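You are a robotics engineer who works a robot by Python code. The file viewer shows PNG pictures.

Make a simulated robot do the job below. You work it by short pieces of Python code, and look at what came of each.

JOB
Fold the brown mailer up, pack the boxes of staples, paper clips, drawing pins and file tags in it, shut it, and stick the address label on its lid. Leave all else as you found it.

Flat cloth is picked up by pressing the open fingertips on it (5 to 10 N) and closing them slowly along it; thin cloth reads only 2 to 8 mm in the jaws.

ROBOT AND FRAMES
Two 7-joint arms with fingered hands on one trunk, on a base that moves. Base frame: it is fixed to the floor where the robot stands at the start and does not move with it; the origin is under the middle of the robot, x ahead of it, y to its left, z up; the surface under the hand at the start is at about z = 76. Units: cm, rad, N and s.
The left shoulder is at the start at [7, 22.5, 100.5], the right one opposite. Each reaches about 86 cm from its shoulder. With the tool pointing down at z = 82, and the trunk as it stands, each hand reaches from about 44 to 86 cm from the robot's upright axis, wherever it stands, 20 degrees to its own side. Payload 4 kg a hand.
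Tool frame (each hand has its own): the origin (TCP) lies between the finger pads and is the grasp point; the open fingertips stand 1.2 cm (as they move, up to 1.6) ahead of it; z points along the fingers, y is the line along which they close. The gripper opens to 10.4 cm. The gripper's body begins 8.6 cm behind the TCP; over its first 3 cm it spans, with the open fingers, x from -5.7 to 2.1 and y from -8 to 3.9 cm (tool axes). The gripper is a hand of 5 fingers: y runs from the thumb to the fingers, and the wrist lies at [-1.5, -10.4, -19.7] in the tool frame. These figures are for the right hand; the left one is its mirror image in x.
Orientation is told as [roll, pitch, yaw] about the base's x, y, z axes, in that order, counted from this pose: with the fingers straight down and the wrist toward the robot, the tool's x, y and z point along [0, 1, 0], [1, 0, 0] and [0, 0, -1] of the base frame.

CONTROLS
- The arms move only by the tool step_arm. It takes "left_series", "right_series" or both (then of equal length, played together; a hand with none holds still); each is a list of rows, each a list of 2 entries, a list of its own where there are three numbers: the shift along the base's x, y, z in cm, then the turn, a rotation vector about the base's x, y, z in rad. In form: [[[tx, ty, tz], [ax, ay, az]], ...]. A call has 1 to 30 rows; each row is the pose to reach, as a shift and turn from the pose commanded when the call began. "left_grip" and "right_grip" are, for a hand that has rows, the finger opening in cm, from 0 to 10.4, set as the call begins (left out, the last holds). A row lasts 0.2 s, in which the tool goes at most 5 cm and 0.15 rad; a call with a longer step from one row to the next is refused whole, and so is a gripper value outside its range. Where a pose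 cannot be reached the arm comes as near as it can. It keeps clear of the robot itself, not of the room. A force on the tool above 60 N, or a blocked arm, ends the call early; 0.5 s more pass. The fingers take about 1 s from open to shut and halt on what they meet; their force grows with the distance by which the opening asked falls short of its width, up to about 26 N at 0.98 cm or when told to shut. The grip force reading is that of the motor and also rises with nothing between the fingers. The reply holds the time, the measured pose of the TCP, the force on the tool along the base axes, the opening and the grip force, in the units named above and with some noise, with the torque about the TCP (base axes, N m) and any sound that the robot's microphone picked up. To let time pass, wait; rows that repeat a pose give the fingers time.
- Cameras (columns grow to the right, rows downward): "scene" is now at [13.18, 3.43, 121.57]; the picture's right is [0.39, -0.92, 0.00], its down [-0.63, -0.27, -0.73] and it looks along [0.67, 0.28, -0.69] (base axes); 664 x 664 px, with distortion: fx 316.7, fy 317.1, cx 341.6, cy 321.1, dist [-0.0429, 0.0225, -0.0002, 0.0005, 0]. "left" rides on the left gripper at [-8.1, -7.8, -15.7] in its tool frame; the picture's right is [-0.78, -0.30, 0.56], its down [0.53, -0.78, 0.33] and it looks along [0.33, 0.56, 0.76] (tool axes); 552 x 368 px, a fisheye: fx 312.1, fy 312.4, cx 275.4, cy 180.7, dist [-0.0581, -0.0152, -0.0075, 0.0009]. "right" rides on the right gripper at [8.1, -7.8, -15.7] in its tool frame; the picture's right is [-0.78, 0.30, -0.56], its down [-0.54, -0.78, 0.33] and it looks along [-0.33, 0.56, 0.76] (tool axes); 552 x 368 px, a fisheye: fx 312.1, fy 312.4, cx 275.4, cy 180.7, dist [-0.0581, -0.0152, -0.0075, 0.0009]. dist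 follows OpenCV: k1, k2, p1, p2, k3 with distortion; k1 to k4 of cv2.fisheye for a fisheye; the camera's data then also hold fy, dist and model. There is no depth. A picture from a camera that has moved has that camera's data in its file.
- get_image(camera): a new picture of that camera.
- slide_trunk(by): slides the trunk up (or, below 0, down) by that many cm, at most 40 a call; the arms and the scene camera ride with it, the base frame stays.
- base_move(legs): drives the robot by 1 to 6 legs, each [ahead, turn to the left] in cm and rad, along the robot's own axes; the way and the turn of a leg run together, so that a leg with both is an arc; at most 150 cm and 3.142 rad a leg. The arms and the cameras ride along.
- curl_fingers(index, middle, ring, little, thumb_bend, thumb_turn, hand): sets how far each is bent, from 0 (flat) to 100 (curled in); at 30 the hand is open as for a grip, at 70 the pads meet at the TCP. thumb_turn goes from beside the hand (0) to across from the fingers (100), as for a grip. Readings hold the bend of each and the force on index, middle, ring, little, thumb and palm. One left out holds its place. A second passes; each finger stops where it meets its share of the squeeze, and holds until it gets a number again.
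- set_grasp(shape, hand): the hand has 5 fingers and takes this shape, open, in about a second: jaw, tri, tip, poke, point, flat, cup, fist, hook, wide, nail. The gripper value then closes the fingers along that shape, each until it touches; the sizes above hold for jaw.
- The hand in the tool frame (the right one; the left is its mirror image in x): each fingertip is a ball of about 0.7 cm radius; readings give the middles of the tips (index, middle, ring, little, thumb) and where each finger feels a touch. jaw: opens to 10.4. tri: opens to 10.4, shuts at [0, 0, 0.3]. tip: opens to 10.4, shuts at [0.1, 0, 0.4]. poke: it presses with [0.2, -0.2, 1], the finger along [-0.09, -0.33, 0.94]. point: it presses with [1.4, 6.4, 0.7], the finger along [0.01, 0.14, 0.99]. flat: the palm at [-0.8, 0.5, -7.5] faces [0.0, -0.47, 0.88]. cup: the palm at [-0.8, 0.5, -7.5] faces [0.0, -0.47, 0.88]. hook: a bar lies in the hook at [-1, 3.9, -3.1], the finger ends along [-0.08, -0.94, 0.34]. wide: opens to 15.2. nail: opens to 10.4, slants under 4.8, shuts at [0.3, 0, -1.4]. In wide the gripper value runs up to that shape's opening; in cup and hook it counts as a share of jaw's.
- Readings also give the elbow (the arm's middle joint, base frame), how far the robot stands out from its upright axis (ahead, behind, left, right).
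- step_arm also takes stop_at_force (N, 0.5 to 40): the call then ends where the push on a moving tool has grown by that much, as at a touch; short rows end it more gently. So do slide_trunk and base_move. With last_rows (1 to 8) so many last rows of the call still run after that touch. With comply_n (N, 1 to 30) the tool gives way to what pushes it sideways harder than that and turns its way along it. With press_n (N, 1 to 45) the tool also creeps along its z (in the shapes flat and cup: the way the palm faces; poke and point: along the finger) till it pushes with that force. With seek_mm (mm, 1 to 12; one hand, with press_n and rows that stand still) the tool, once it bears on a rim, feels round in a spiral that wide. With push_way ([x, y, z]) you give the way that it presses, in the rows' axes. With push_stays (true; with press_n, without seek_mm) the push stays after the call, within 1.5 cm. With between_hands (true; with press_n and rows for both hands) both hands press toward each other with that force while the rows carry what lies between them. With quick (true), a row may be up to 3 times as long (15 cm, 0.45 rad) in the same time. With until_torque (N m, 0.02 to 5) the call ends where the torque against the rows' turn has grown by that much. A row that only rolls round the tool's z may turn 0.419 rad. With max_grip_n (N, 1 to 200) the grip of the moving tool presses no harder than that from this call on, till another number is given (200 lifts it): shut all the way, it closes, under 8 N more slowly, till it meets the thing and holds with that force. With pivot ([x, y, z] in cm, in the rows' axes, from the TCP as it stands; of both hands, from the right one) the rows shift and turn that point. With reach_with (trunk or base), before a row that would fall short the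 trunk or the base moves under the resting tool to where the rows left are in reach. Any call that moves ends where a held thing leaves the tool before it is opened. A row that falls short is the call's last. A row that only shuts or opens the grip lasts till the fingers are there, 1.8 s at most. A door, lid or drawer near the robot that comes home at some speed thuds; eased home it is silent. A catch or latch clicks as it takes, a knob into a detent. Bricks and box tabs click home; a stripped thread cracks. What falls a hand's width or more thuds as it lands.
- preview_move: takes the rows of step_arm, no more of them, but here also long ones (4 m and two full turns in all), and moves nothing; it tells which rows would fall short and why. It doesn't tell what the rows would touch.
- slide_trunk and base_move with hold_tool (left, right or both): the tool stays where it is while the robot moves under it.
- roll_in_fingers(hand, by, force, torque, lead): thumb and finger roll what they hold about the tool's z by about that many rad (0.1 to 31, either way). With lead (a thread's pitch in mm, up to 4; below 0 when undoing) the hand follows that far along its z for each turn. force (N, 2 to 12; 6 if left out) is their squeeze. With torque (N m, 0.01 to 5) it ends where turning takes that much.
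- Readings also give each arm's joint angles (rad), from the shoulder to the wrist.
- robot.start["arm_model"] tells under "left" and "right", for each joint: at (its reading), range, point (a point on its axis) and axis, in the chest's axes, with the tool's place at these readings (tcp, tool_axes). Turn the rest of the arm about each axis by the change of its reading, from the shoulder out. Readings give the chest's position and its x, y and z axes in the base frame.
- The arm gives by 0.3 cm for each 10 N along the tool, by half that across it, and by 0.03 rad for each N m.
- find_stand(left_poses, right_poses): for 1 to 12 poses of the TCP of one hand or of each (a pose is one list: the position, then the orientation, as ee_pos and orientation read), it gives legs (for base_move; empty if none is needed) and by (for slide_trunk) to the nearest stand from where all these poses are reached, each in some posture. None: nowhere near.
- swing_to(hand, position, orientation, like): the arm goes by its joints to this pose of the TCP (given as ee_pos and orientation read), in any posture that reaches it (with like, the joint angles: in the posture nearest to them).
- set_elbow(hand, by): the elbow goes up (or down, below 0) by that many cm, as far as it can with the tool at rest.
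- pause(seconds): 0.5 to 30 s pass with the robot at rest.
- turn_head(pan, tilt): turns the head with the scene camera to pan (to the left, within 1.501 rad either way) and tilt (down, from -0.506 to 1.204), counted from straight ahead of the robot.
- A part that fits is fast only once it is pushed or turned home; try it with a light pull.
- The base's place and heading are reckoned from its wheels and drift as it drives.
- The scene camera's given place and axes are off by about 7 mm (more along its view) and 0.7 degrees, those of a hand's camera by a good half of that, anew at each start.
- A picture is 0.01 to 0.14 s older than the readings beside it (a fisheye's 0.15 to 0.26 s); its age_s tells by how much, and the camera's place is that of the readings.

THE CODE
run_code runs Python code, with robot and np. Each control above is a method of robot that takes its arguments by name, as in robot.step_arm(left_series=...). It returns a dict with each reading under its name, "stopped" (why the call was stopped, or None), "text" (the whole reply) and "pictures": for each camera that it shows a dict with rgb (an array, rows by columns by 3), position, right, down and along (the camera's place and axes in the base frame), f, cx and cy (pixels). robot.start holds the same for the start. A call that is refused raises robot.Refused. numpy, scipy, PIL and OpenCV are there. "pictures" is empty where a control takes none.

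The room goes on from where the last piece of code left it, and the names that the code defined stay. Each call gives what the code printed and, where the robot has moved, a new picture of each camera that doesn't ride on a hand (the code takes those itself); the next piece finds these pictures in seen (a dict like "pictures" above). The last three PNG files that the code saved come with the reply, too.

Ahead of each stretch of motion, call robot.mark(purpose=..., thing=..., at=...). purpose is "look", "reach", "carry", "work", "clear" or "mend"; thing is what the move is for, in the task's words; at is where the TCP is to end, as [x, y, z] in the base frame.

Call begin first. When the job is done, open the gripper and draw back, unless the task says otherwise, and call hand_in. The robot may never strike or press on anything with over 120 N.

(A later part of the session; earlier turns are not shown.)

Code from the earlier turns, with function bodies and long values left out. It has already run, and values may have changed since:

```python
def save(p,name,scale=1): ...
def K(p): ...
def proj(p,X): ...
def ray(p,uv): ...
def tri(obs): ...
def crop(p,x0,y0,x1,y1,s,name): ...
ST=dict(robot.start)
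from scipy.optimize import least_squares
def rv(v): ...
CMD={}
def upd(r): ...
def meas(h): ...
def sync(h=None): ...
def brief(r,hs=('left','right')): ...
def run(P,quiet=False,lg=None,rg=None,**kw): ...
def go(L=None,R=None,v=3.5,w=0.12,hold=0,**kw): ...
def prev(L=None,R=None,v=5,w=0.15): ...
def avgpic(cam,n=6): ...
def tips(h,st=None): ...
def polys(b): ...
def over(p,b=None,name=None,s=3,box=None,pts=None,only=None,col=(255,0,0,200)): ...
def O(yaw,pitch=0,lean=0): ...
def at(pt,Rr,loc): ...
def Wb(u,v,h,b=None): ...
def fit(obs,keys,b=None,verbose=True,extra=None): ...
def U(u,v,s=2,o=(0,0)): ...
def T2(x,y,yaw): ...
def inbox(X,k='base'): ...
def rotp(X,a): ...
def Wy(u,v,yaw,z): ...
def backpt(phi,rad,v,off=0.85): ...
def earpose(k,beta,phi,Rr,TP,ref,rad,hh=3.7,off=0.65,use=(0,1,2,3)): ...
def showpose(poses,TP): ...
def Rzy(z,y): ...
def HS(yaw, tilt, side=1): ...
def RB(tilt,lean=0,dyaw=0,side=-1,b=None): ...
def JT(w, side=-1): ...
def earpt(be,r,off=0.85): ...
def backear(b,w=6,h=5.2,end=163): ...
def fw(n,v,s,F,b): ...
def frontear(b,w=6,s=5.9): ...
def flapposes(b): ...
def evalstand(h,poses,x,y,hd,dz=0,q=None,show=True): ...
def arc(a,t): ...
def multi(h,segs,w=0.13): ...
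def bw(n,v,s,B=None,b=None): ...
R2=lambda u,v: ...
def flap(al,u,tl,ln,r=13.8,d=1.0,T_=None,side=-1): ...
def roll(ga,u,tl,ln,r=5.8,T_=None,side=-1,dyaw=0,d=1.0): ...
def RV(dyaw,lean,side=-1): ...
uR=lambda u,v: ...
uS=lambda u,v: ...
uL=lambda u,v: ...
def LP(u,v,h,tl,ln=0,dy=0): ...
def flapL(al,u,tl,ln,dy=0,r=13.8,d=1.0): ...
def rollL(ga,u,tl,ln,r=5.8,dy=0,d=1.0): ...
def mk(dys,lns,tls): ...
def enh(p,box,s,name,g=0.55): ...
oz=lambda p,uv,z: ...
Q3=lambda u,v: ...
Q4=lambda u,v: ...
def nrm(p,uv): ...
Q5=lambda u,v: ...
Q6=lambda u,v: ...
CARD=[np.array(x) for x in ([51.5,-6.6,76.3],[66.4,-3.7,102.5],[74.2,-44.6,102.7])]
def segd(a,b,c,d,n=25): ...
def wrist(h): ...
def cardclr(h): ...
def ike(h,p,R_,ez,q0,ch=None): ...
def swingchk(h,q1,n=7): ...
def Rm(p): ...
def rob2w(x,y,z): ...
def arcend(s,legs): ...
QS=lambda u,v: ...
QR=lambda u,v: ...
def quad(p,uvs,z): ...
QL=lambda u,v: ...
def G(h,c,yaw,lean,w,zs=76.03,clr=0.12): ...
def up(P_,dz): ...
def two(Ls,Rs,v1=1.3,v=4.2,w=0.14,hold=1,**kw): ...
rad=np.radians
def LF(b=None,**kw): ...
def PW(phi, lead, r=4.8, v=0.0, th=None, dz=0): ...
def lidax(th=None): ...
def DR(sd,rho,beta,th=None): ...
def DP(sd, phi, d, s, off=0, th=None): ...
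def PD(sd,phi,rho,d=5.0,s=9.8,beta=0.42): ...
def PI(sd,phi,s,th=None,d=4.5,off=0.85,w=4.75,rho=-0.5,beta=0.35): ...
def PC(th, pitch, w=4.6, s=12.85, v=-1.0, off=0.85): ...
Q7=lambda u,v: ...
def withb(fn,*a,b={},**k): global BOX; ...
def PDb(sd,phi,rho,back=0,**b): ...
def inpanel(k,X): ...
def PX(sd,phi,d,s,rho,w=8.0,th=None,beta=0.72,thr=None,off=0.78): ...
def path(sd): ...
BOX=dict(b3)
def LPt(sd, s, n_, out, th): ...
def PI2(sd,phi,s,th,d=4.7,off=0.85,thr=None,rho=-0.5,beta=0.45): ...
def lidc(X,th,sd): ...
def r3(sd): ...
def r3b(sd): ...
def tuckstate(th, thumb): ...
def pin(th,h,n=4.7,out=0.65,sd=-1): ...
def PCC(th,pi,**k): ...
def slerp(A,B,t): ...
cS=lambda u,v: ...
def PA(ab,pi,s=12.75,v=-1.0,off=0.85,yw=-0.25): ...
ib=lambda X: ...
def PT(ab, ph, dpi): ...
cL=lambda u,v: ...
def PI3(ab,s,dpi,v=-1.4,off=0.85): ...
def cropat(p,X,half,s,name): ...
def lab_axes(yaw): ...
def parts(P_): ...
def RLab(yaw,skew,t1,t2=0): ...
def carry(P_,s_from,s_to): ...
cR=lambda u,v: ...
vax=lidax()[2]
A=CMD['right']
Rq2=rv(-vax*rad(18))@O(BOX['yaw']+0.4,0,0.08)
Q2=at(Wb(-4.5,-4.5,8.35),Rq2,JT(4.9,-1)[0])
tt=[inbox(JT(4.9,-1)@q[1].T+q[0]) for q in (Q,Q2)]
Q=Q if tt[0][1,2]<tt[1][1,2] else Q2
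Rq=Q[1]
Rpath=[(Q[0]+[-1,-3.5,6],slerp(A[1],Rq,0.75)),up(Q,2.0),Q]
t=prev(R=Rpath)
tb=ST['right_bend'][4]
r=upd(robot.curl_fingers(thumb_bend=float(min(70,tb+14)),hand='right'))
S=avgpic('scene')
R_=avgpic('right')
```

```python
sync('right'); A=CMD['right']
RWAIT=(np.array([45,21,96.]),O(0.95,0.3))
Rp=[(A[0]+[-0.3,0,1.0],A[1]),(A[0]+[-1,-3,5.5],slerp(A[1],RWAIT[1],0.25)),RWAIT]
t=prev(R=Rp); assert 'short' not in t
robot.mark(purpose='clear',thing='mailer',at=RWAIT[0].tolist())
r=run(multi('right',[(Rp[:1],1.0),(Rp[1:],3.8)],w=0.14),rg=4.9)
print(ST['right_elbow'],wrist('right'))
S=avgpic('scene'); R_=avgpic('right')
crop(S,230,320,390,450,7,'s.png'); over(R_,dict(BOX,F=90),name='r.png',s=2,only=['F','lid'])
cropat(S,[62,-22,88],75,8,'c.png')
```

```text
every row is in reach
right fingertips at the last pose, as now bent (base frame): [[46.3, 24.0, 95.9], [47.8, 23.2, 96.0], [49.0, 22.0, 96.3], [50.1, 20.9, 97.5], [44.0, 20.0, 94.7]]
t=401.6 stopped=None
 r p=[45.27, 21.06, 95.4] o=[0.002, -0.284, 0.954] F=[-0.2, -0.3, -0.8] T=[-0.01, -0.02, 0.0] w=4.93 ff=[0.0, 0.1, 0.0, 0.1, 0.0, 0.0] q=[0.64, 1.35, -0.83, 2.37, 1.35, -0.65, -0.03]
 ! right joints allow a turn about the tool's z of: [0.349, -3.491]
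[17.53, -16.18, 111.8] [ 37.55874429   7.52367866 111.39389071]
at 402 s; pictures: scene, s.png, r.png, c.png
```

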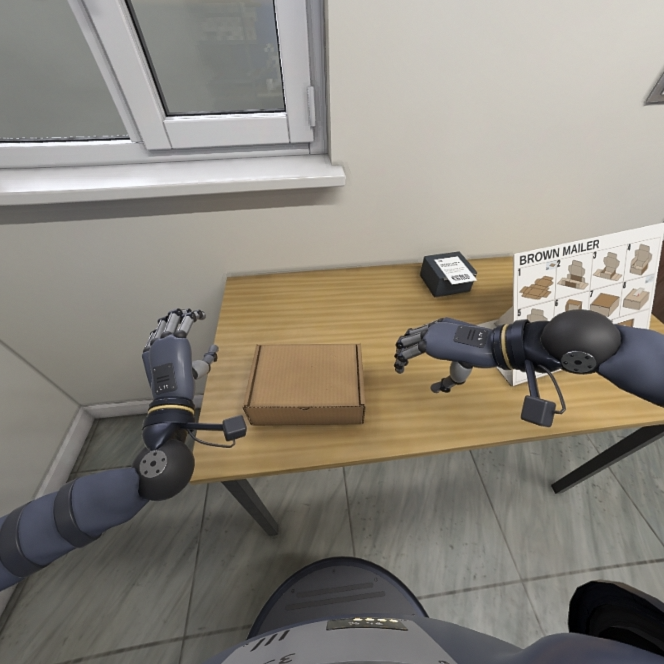

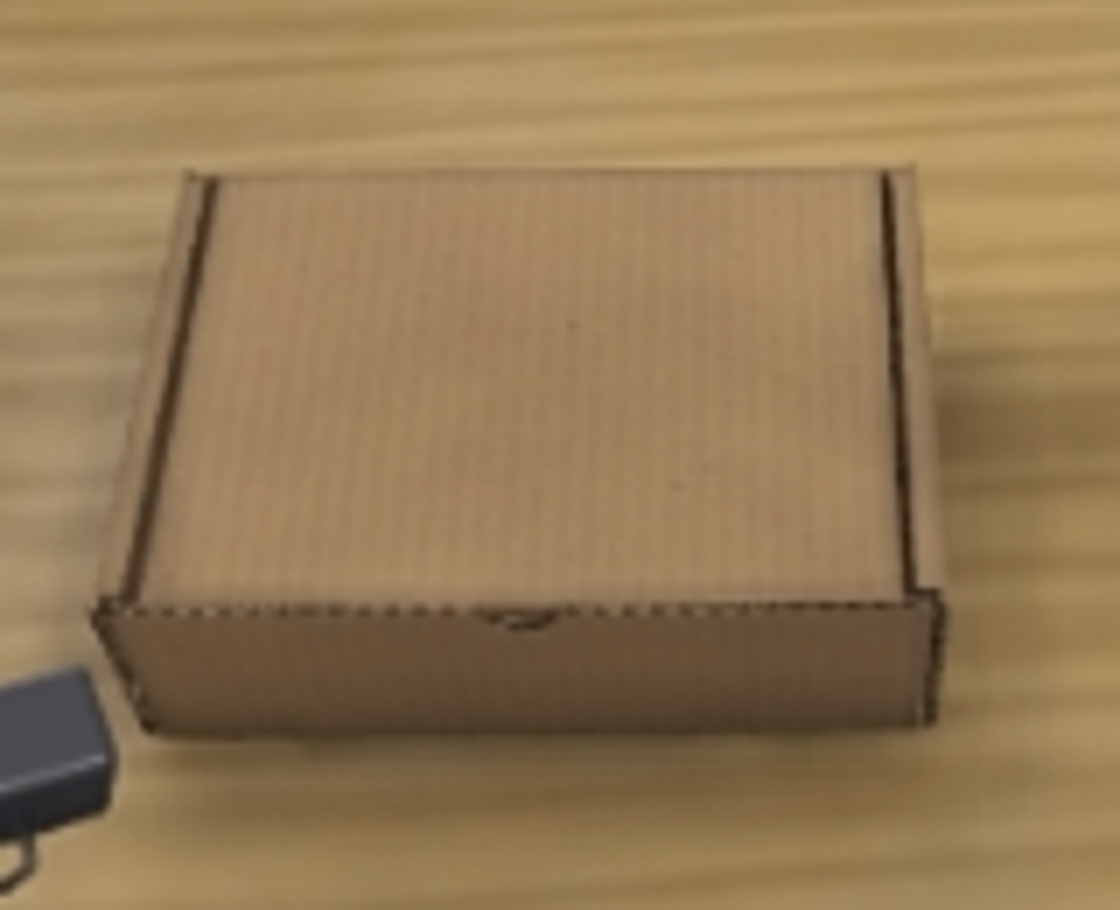

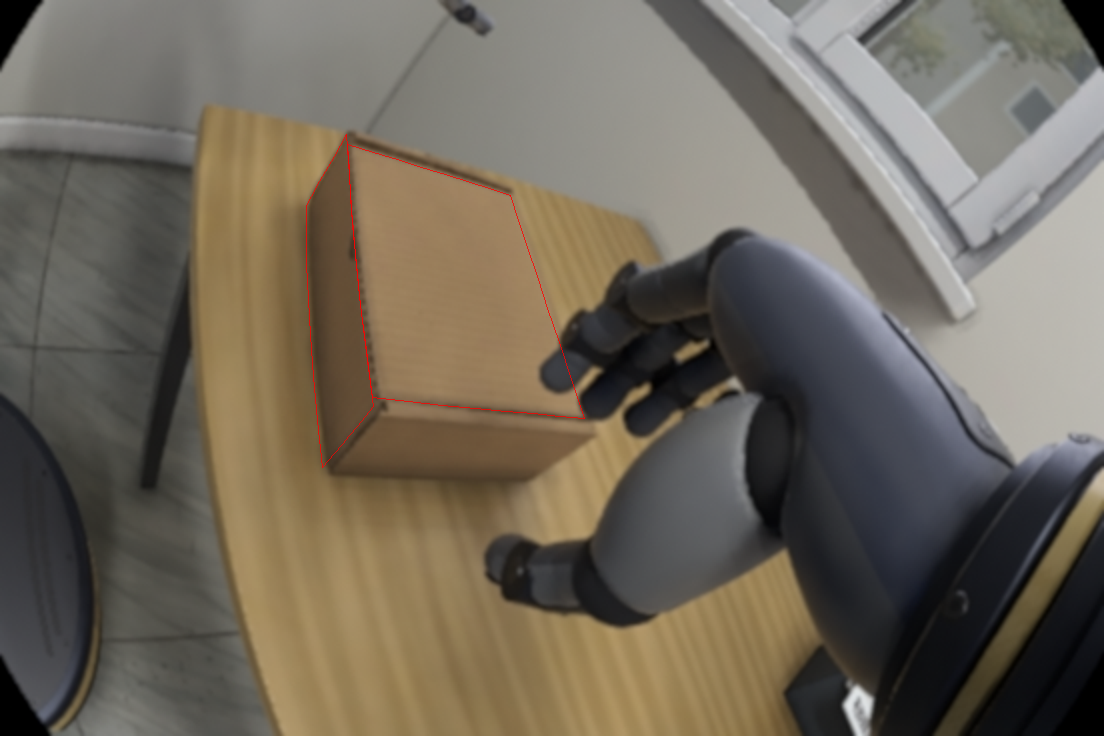

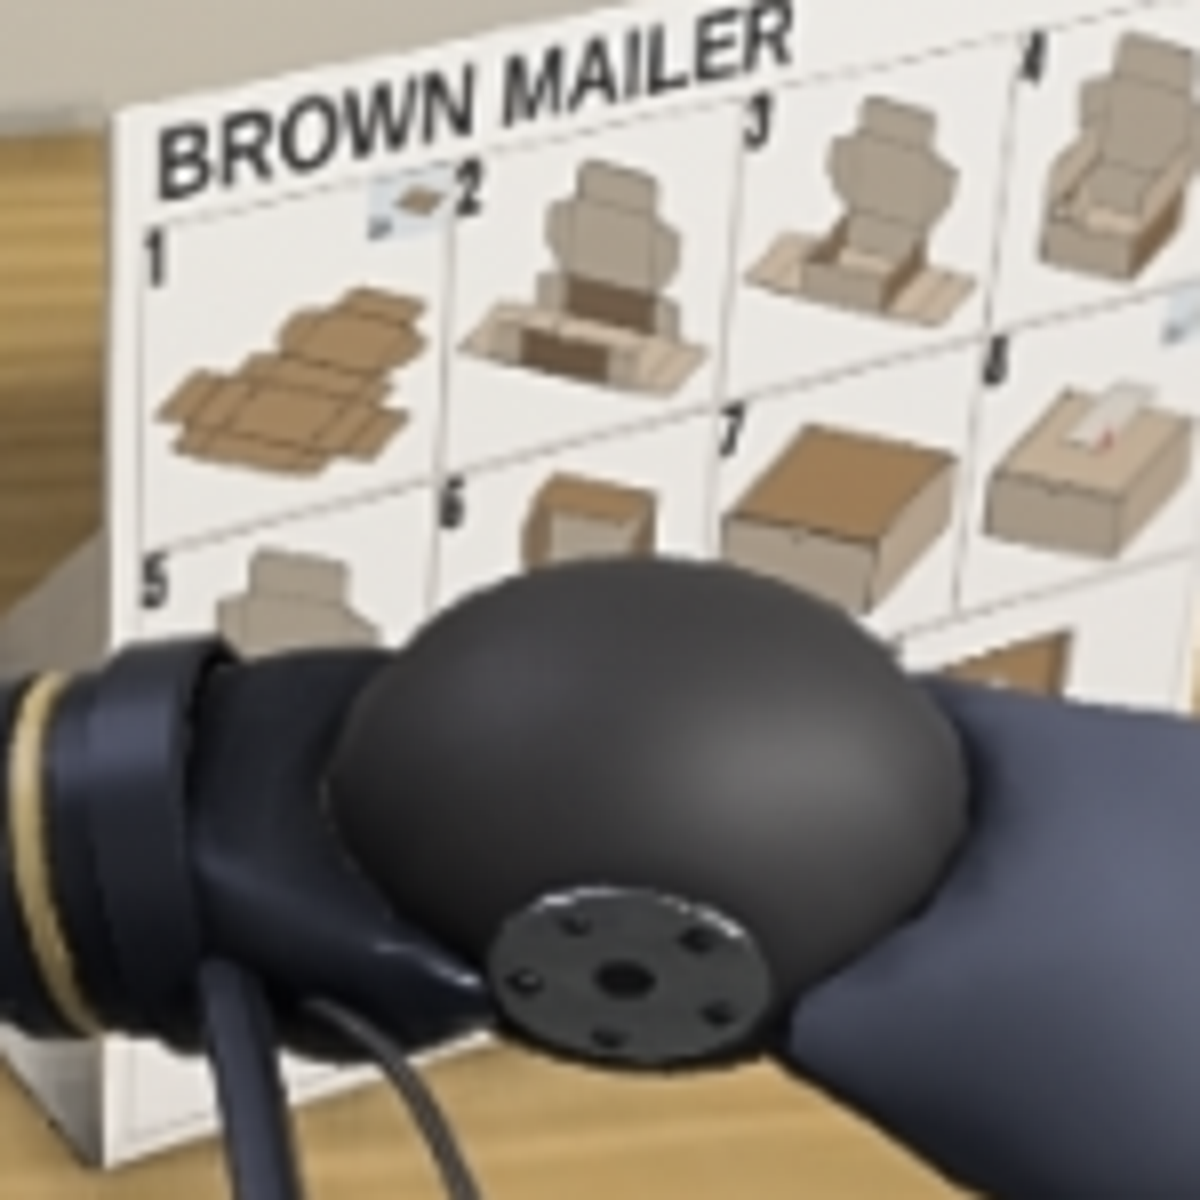

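```python
SB0=S; STAND0=list(ST['robot x, y, heading'])
robot.mark(purpose='reach',thing='address label',at=[70,13,97.5])
r=upd(robot.set_grasp(shape='tip',hand='left')); print(ST['left_fingertips'],ST['left_width'])
r=upd(robot.base_move(legs=[[15,-0.7]])); brief(r); sync('left'); sync('right')
print(ST['robot x, y, heading'],ST['left_elbow'],ST['chest position'])
S=avgpic('scene'); L_=avgpic('left')
print(cropat(S,[86,-4,82],45,12,'b.png')); over(L_,name='l.png',s=2,only=[],pts=[[80.3,-0.6,83.6],[81,-8,83.6]])
```

```text
[[0.03, 5.78, 0.23], [0.89, -0.27, -4.5], [2.56, -0.77, -5.22], [3.63, -0.87, -5.73], [-0.03, -5.91, 0.25]] 9.64
t=405.0 stopped=None
 l p=[70.09, 13.51, 97.49] o=[-0.572, -1.035, -0.214] F=[0.5, -0.1, 0.9] T=[-0.01, -0.01, 0.01] w=9.59 ff=[0.0, 0.0, 0.0, 0.0, 0.1, 0.0] q=[0.35, 0.92, -1.03, 2.25, -1.02, -1.18, 1.93]
 r p=[38.52, -6.05, 95.42] o=[0.003, -0.281, 0.252] F=[-0.2, -0.5, 0.0] T=[0.02, 0.03, 0.03] w=4.92 ff=[0.1, 0.0, 0.0, 0.0, 0.0, 0.0] q=[0.64, 1.35, -0.83, 2.37, 1.34, -0.65, -0.02]
[18.15, 32.96, -0.706] [61.02, 59.47, 98.11] [18.4, 33.1, 117.79]
(np.int64(207), np.int64(260), np.int64(297), np.int64(350))
at 407 s; pictures: scene, b.png, l.png
```

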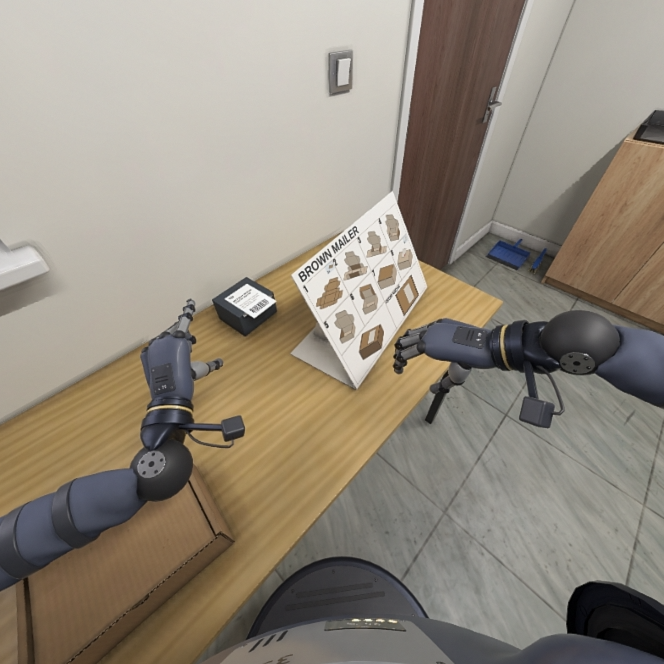

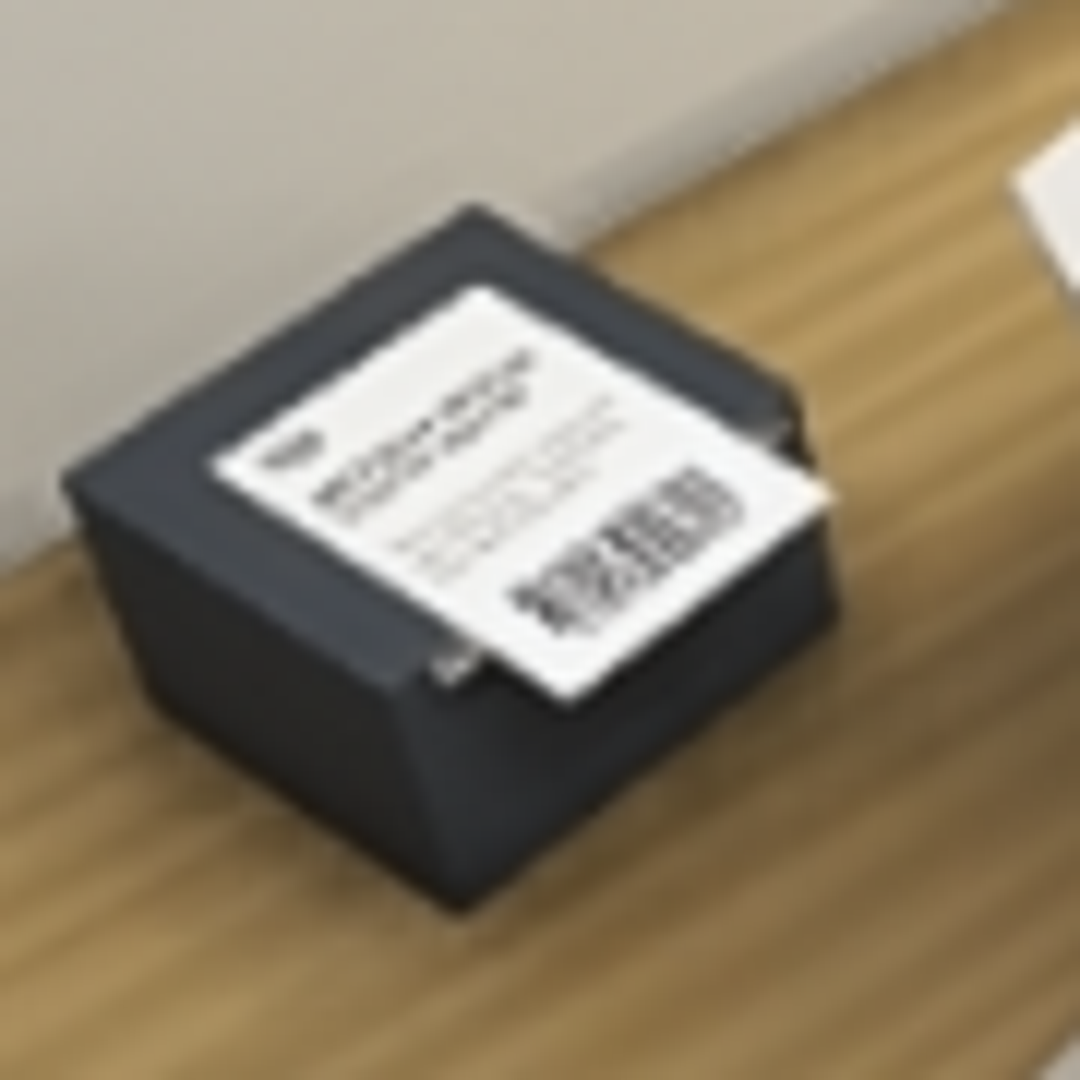

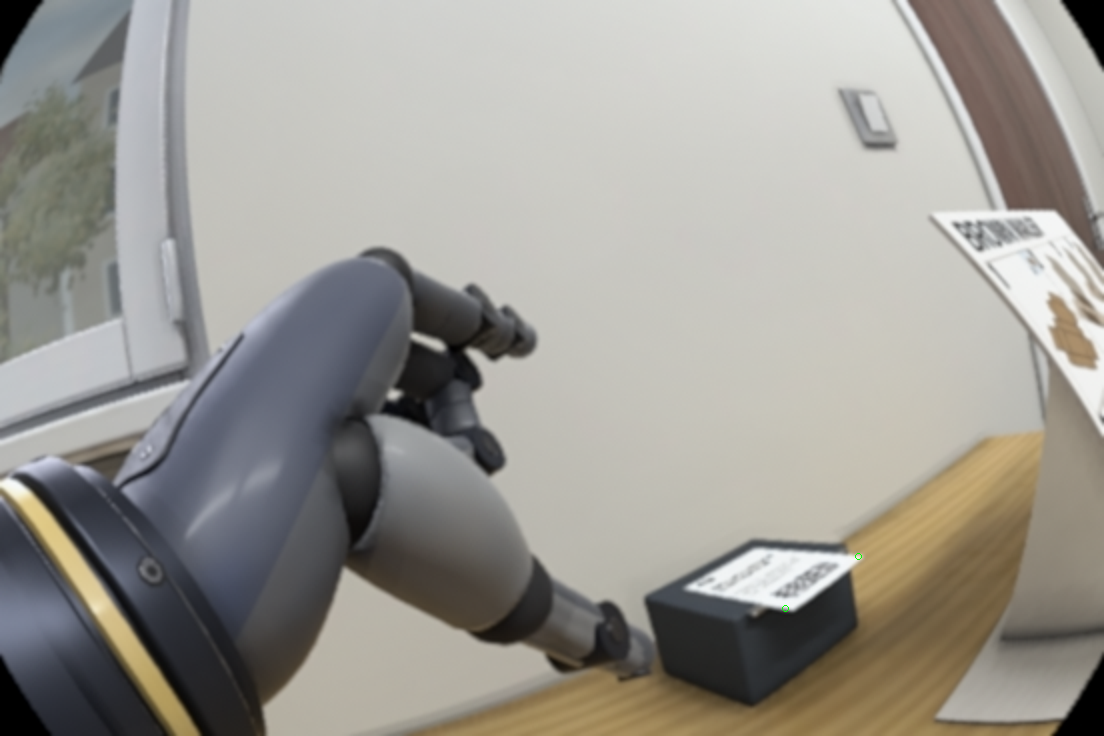

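```python
crop(L_,315,255,445,360,9,'l.png')
over(S,name='s.png',s=2,only=['lid','F'],pts=list(CARD)+[[80.3,-0.6,83.6],[81,-8,83.6]])
```

```text
at 407 s; pictures: l.png, s.png
```

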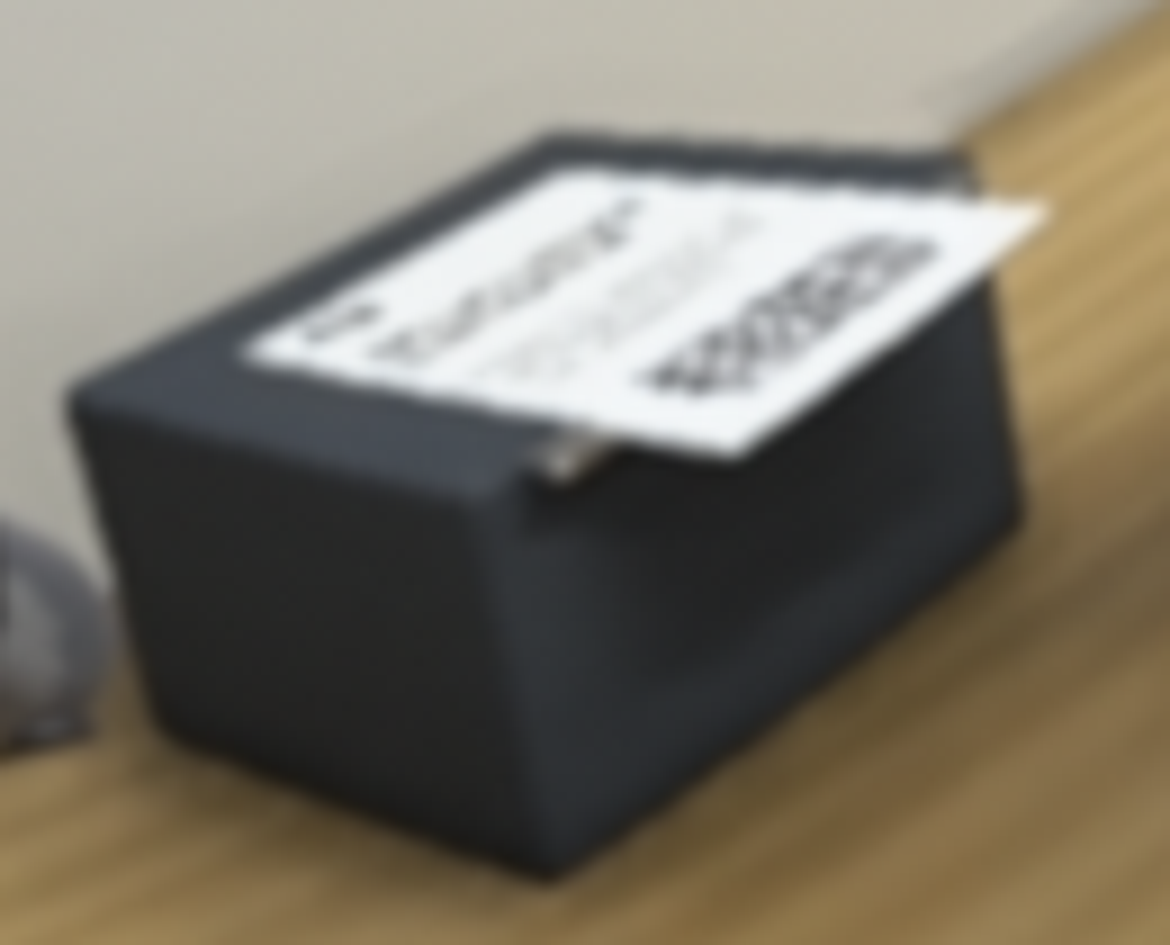

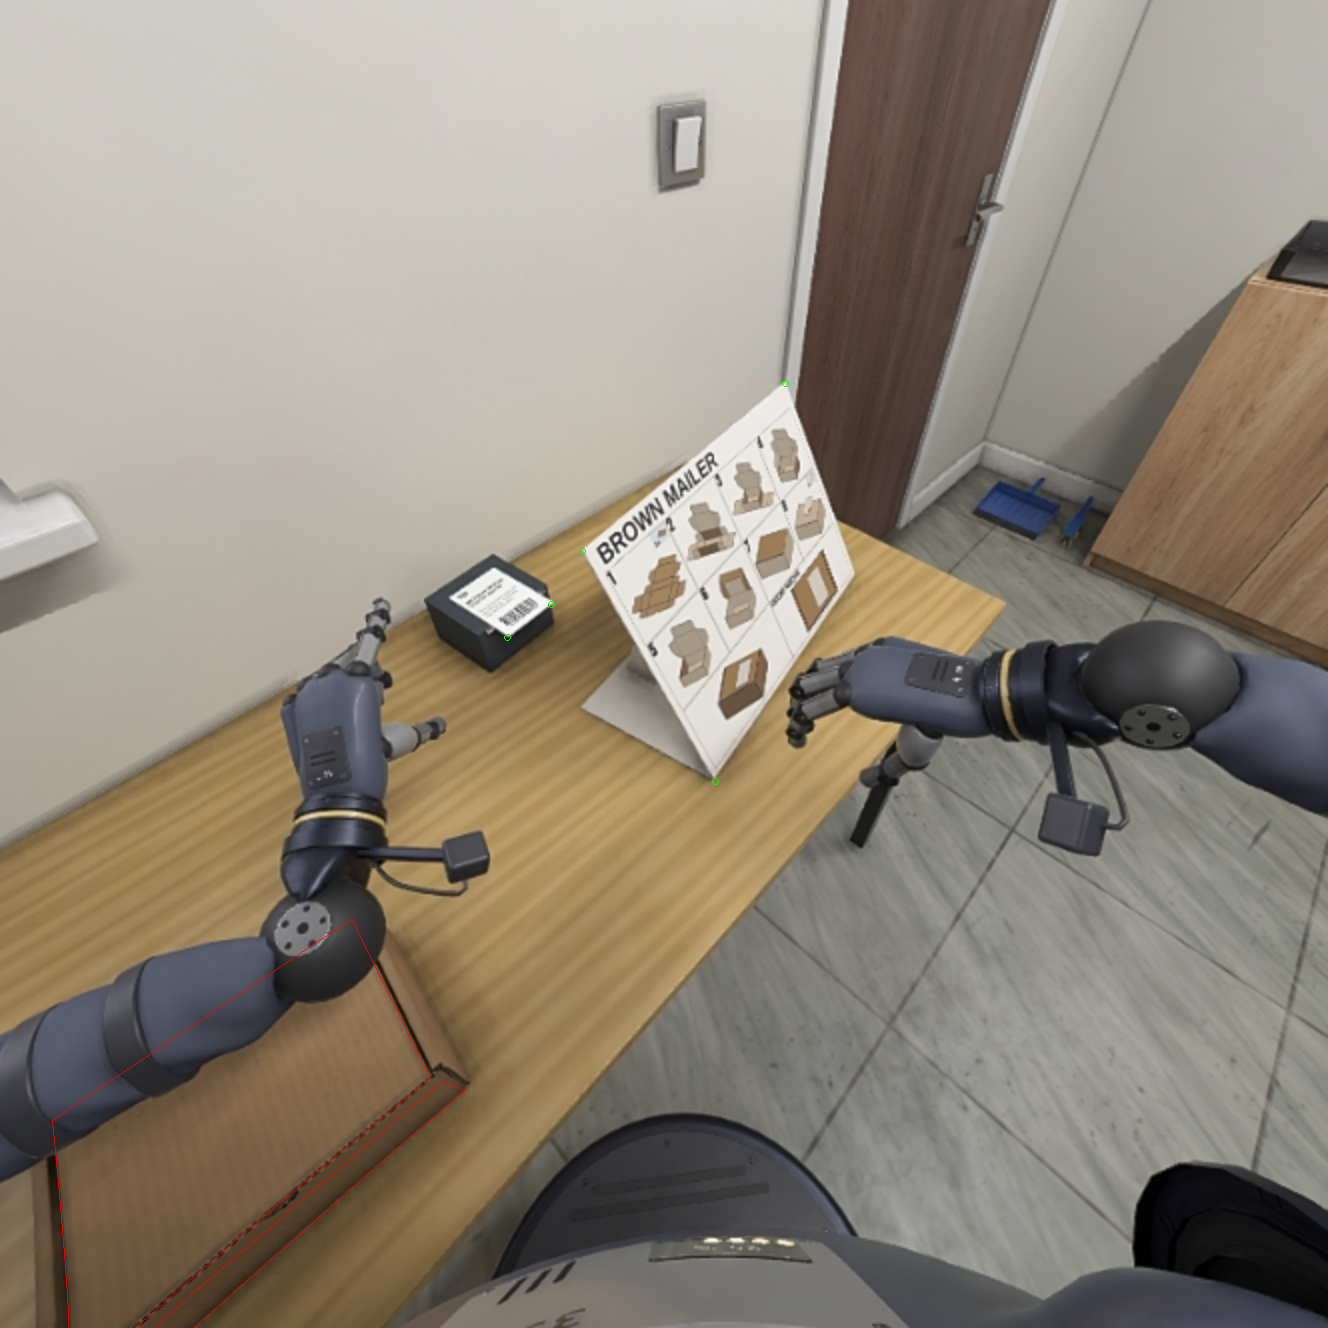

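```python
cL=lambda u,v:np.array([315+u/9-.5,255+v/9-.5]); cS2=lambda u,v:np.array([207+u/12-.5,260+v/12-.5])
LC={'FL':(cS2(567,705),cL(738,463)),'FR':(cS2(838,495),cL(1057,205)),'BL':(cS2(205,463),cL(235,355)),'BR':(cS2(480,283),cL(575,165)),
    'pFLb':(cS2(458,917),cL(550,885)),'pFLt':(cS2(392,690),cL(478,500)),'bar':(cS2(452,688),cL(555,487))}
LX={}
for k,(a,b_) in LC.items():
    X,e_=tri([(S,a),(L_,b_)]); LX[k]=X; print(k,X.round(2),np.round(e_,2))
LOBS=[(S,LC),(L_,LC)]; SP1,LP1=S,L_
print(np.linalg.norm(LX['FL']-LX['FR']),np.linalg.norm(LX['FL']-LX['BL']))
```

```text
FL [80.57 -1.1  82.98] [0.22 0.22]
FR [81.19 -8.61 83.4 ] [0.16 0.16]
BL [9.254e+01 7.000e-02 8.304e+01] [0.12 0.12]
BR [92.63 -7.44 83.51] [0.22 0.22]
pFLb [84.    1.19 75.61] [0.19 0.19]
pFLt [83.9   1.06 82.74] [0.14 0.14]
bar [83.13  0.18 82.69] [0.1 0.1]
7.545704640604067 12.025700538761344
at 407 s; pictures: none, as the robot has not moved
```

```python
LAB=dict(c=np.array([80.8,-4.75,83.4]),yaw=0.10); a_,c_=lab_axes(LAB['yaw'])
RP=RLab(LAB['yaw'],0.8,30,9); PIN=at(LAB['c']+a_*1.25+c_*0.8,RP,[0,0,0.35])
PRE2=(PIN[0]+[-4.0,3.2,2.6],RP); print(PIN[0],PRE2[0],parts(PRE2),parts(PIN))
robot.mark(purpose='reach',thing='address label',at=PIN[0].round(1).tolist())
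r=upd(robot.set_elbow(hand='left',by=10)); print(ST['left_elbow'],ST['left_joint angles'],r['stopped']); sync('left')
Lp=[(PRE2[0]+[-1.5,2.5,5.0],RP),PRE2]
t=prev(Lp+[PIN]); assert 'short' not in t
r=go(Lp[:1],v=3.2,lg=3.2)
def armclr():
    e=np.array(ST['left_elbow']); w=wrist('left'); C=[Wb(7.75,-11.6,7.8),Wb(-7.75,-11.6,7.8),Wb(7.75,11.6,7.8)]
    return e.round(1),w.round(1),round(min(segd(e,w,C[0],C[1]),segd(e,w,C[0],C[2])),1)
print(armclr())
if ST['left_elbow'][2]>99: r=go(Lp[1:],v=2.2); print(armclr())
S=avgpic('scene'); L_=avgpic('left')
over(L_,name='l.png',s=2,only=[],pts=[LX[k] for k in('FL','FR','BL','BR')])
```

```text
[81.7485487  -3.60158235 83.55593832] [77.7485487  -0.40158235 86.15593832] {'wr': array([61.26075736, 14.64459306, 85.64082434]), 'cam': array([59.24474743,  4.54601115, 88.61980865]), 'body': array([67.54002859,  6.9527253 , 83.76841323]), 'thb': array([71.26854056,  4.0854478 , 84.12466903])} {'wr': array([65.26075736, 11.44459306, 83.04082434]), 'cam': array([63.24474743,  1.34601115, 86.01980865]), 'body': array([71.54002859,  3.7527253 , 81.16841323]), 'thb': array([75.26854056,  0.8854478 , 81.52466903])}
[68.88, 54.15, 107.92] [1.1, 0.967, -1.895, 2.248, -0.887, -1.553, 2.206] None
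every row is in reach
left fingertips at the last pose, as now bent (base frame): [[84.9, -4.3, 88.2], [79.3, 0.2, 85.1], [79.6, 2.0, 84.7], [79.8, 3.2, 84.5], [79.0, -3.0, 78.4]]
t=410.3 stopped=None
 l p=[76.3, 1.99, 91.14] o=[-0.535, -1.024, -0.207] F=[0.0, -0.7, 0.4] T=[-0.01, 0.0, 0.04] w=3.81 ff=[0.1, 0.0, 0.1, 0.0, 0.0, 0.1] q=[1.1, 0.63, -1.83, 1.72, -0.76, -1.42, 2.33]
 ! left joints allow a turn about the tool's z of: [2.443, -2.618]
(array([ 68.4,  43.5, 104.8]), array([59.8, 17. , 90.7]), np.float64(10.7))
t=411.4 stopped=None
 l p=[77.66, -0.29, 86.11] o=[-0.535, -1.024, -0.209] F=[-0.5, 0.3, -0.6] T=[0.0, 0.01, -0.02] w=3.13 ff=[0.1, 0.0, 0.0, 0.1, 0.1, 0.1] q=[1.04, 0.51, -1.84, 1.47, -0.8, -1.36, 2.44]
 ! left joints allow a turn about the tool's z of: [2.618, -2.618]
(array([ 67. ,  40.5, 102.3]), array([61.2, 14.8, 85.6]), np.float64(8.2))
at 411 s; pictures: scene, l.png
```

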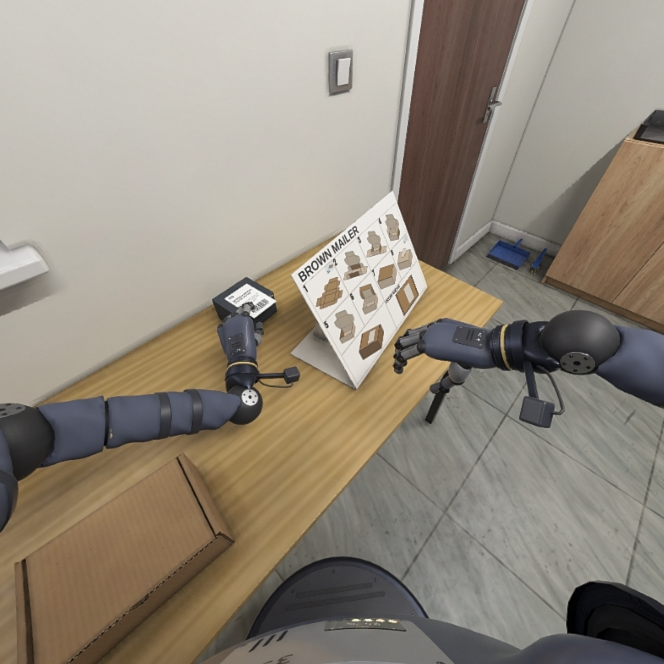

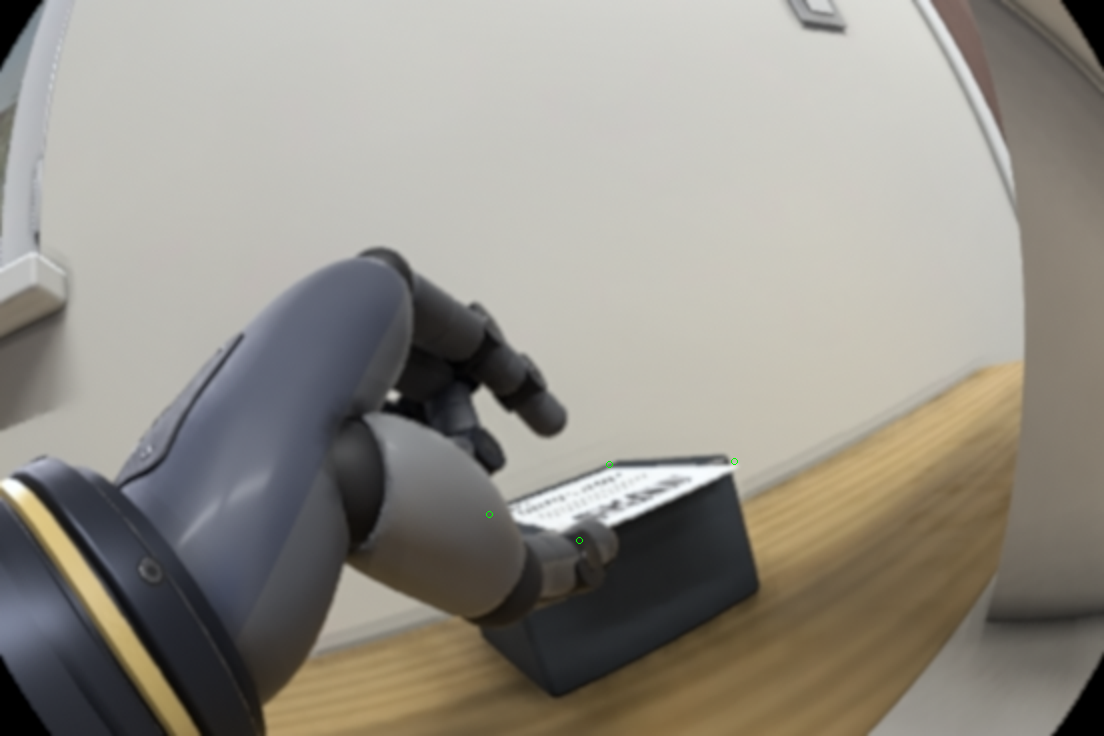

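```python
crop(L_,235,195,395,355,7,'l.png'); print(ST['left_fingertips'])
cropat(S,[82,-3,83],35,14,'b.png')
```

```text
[[0.01, 2.29, 0.4], [0.96, -0.38, -4.71], [2.47, -0.68, -5.46], [3.6, -0.79, -6.26], [0.03, -2.44, 0.35]]
at 411 s; pictures: l.png, b.png
```

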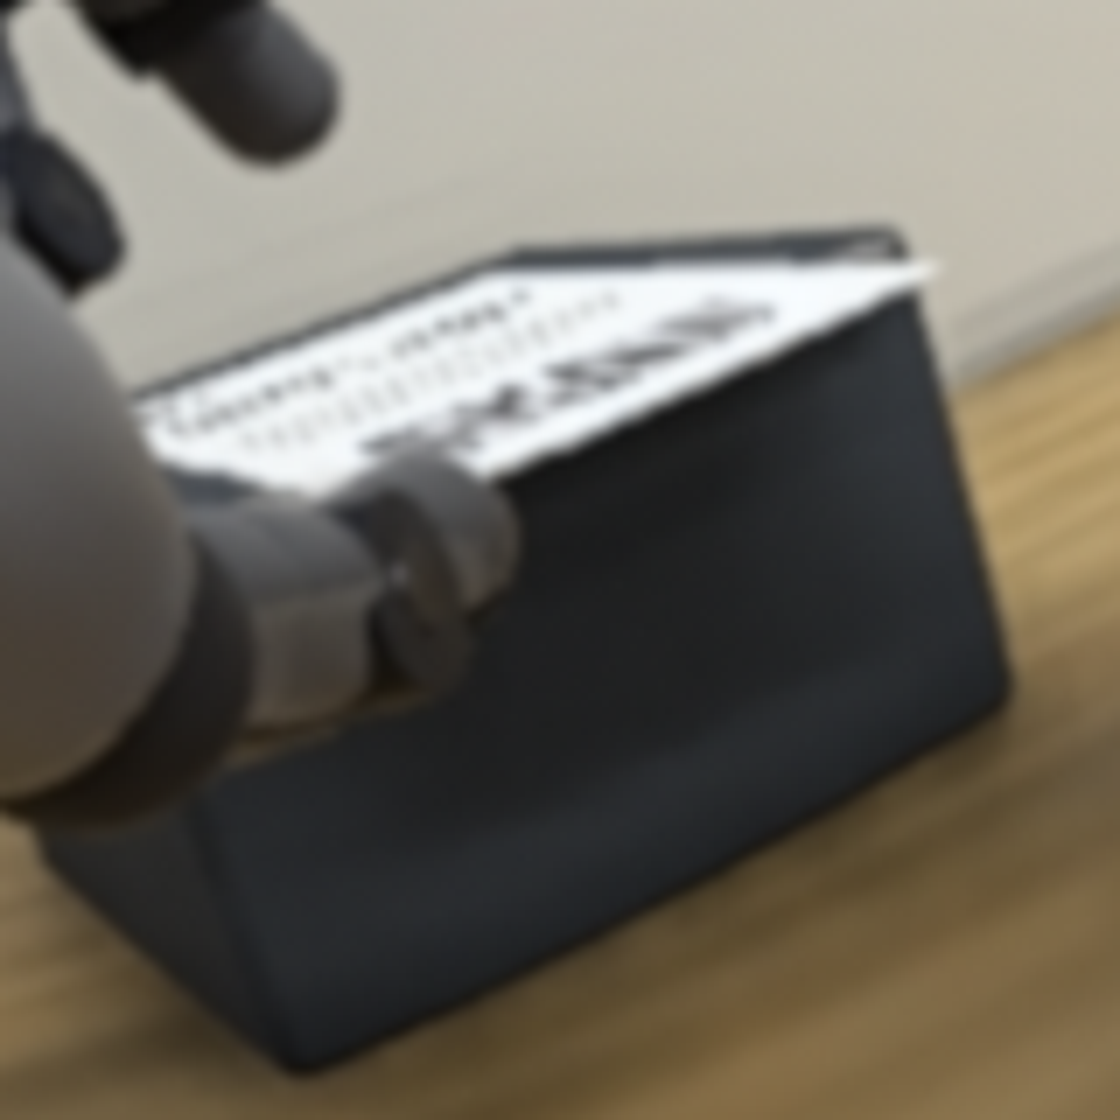

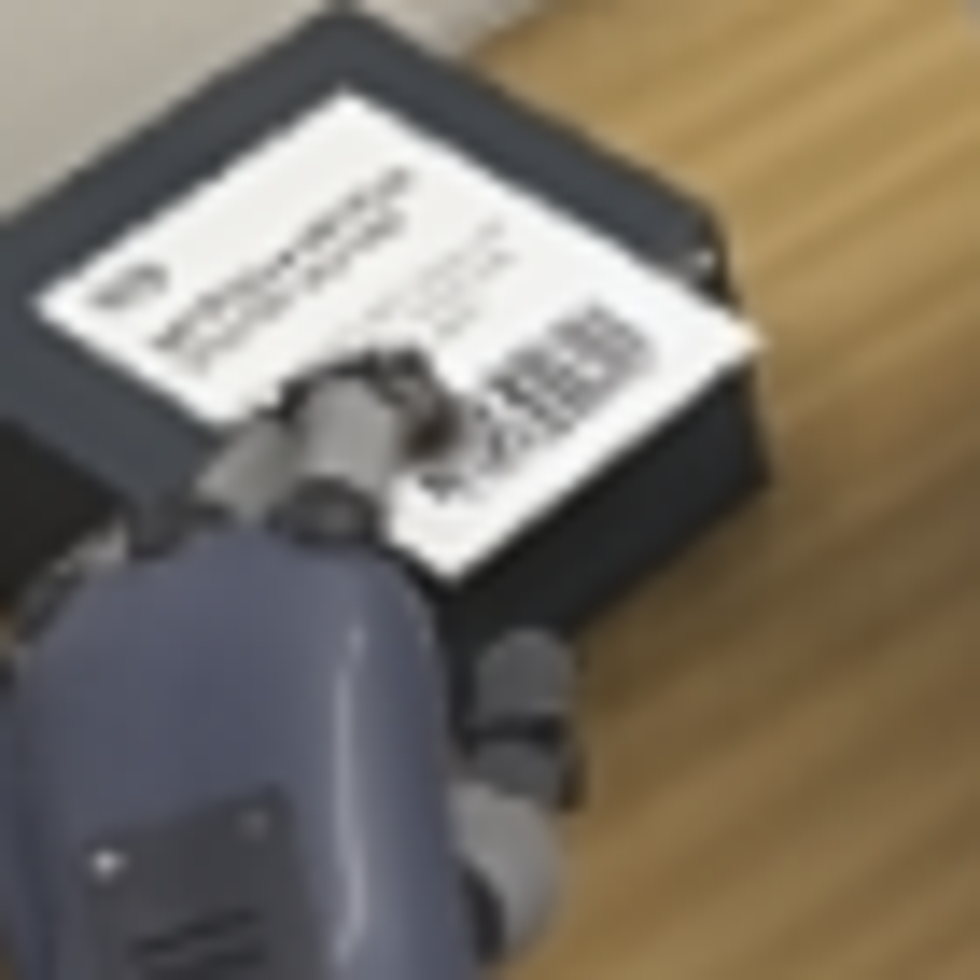

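```python
cL2=lambda u,v:np.array([235+u/7-.5,195+v/7-.5])
def labpts(x):
    a,c=lab_axes(x[3]); C=np.array(x[:3]); W_=x[5]/2; return {'FL':C+c*W_,'FR':C-c*W_,'BL':C+c*W_+a*x[4],'BR':C-c*W_+a*x[4]}
ob=[(LP1,k,LC[k][1],1) for k in('FL','FR','BL','BR')]+[(SP1,k,LC[k][0],0.6) for k in('FL','FR','BL','BR')]+[(L_,'FR',cL2(945,263),1),(L_,'BR',cL2(508,268),1)]
edge=[cL2(520,472),cL2(700,378)]
def fr(x):
    P=labpts(x); o=[(proj(p,P[k])-uv)*w for p,k,uv,w in ob]
    for uv in edge:
        d=ray(L_,uv)[0]; n=np.cross(P['FL']-L_['position'],P['FR']-L_['position']); o.append([312*d@n/np.linalg.norm(n)])
    return np.concatenate(o)
s=least_squares(fr,[80.8,-4.7,83.4,0.1,11.65,7.45]); print(s.x.round(2),s.fun.round(1))
print('printer foot',tri([(LP1,LC['pFLb'][1]),(L_,cL2(300,1078))]),oz(L_,cL2(300,1078),76.05))
print('FR',tri([(LP1,LC['FR'][1]),(L_,cL2(945,263))]))
print('thumb px',proj(L_,tips('left')[4]),cL2(440,528),'index px',proj(L_,tips('left')[0]),cL2(272,95))
```

```text
[80.86 -5.03 83.11  0.1  11.84  7.87] [-1.3 -1.   0.5  0.6  0.2 -0.1 -0.6  1.1  0.6  0.   0.9  0.2  0.6  0.2
  0.8  0.   0.9  0.3 -0.2  1.   1.7 -0.4]
printer foot (array([83.61344874,  1.22099702, 75.69462396]), [np.float64(0.04662516975947183), np.float64(0.0466251697594784)]) [82.84128287  1.34832512 76.05      ]
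FR (array([81.38769544, -8.97132117, 83.14595444]), [np.float64(0.026235079584000818), np.float64(0.026235079583989157)])
thumb px [292.78043888 270.18460787] [297.35714286 269.92857143] index px [270.82513497 205.55272672] [273.35714286 208.07142857]
at 411 s; pictures: none, as the robot has not moved
```

```python
LAB=dict(c=np.array([80.85,-4.95,83.2]),yaw=0.10); a_,c_=lab_axes(LAB['yaw'])
RP=RLab(LAB['yaw'],0.8,31,9); PIN=at(LAB['c']+a_*1.3+c_*1.3,RP,[0,0,0.35]); print(PIN[0],parts(PIN))
Lp=[(PIN[0]-a_*1.9+c_*1.0+[0,0,0.35],RP),PIN]
t=prev(Lp); assert 'short' not in t
r=go(Lp,v=1.2,stop_at_force=5); print(armclr())
L_=avgpic('left'); crop(L_,215,165,415,325,6,'l.png')
if not r['stopped']:
    robot.mark(purpose='work',thing='address label',at=PIN[0].round(1).tolist())
    r=go([CMD['left']],hold=1,lg=0,max_grip_n=12); print(ST['left_fingertips'],ST['left_touch'],ST['left_grip_force'])
    L_=avgpic('left'); crop(L_,215,165,415,325,6,'l2.png'); S=avgpic('scene'); cropat(S,[82,-3,83],35,14,'b.png')
```

```text
[81.80111913 -3.29881399 83.35925739] {'wr': array([65.30664123, 11.74669052, 83.1043205 ]), 'cam': array([63.34281878,  1.65334484, 86.13545464]), 'body': array([71.55256717,  4.05147708, 81.13655545]), 'thb': array([75.28674677,  1.18476824, 81.43300633])}
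every row is in reach
left fingertips at the last pose, as now bent (base frame): [[83.3, -3.7, 85.1], [79.4, 0.5, 84.9], [79.7, 2.3, 84.6], [79.9, 3.6, 84.5], [80.8, -3.2, 81.2]]
t=414.1 stopped=None
 l p=[81.89, -3.12, 83.22] o=[-0.544, -1.014, -0.198] F=[0.1, -0.5, 0.0] T=[-0.05, -0.02, 0.04] w=3.13 ff=[0.1, 0.0, 0.0, 0.0, 0.1, 0.0] q=[1.03, 0.4, -1.83, 1.17, -0.8, -1.23, 2.58]
 ! left joints allow a turn about the tool's z of: [2.443, -2.618]
(array([ 65.4,  37. , 100.8]), array([65.4, 11.9, 82.9]), np.float64(8.6))
t=416.6 stopped=None
 l p=[82.03, -3.33, 83.47] o=[-0.544, -1.015, -0.195] F=[1.5, -1.5, 2.9] T=[-0.05, -0.09, 0.04] w=0.55 ff=[10.5, 0.1, 0.1, 0.0, 6.9, 0.1] q=[1.03, 0.4, -1.83, 1.17, -0.8, -1.23, 2.58]
 ! left joints allow a turn about the tool's z of: [2.443, -2.618]
[[-0.08, 0.89, 0.31], [0.8, -0.29, -5.38], [2.5, -0.74, -6.25], [3.62, -0.69, -6.8], [0.04, -0.3, 0.15]] [[0.06, 0.51, 0.48], None, None, None, [-0.13, 0.1, -0.06]] 11.5
at 417 s; pictures: scene, l.png, l2.png, b.png
```

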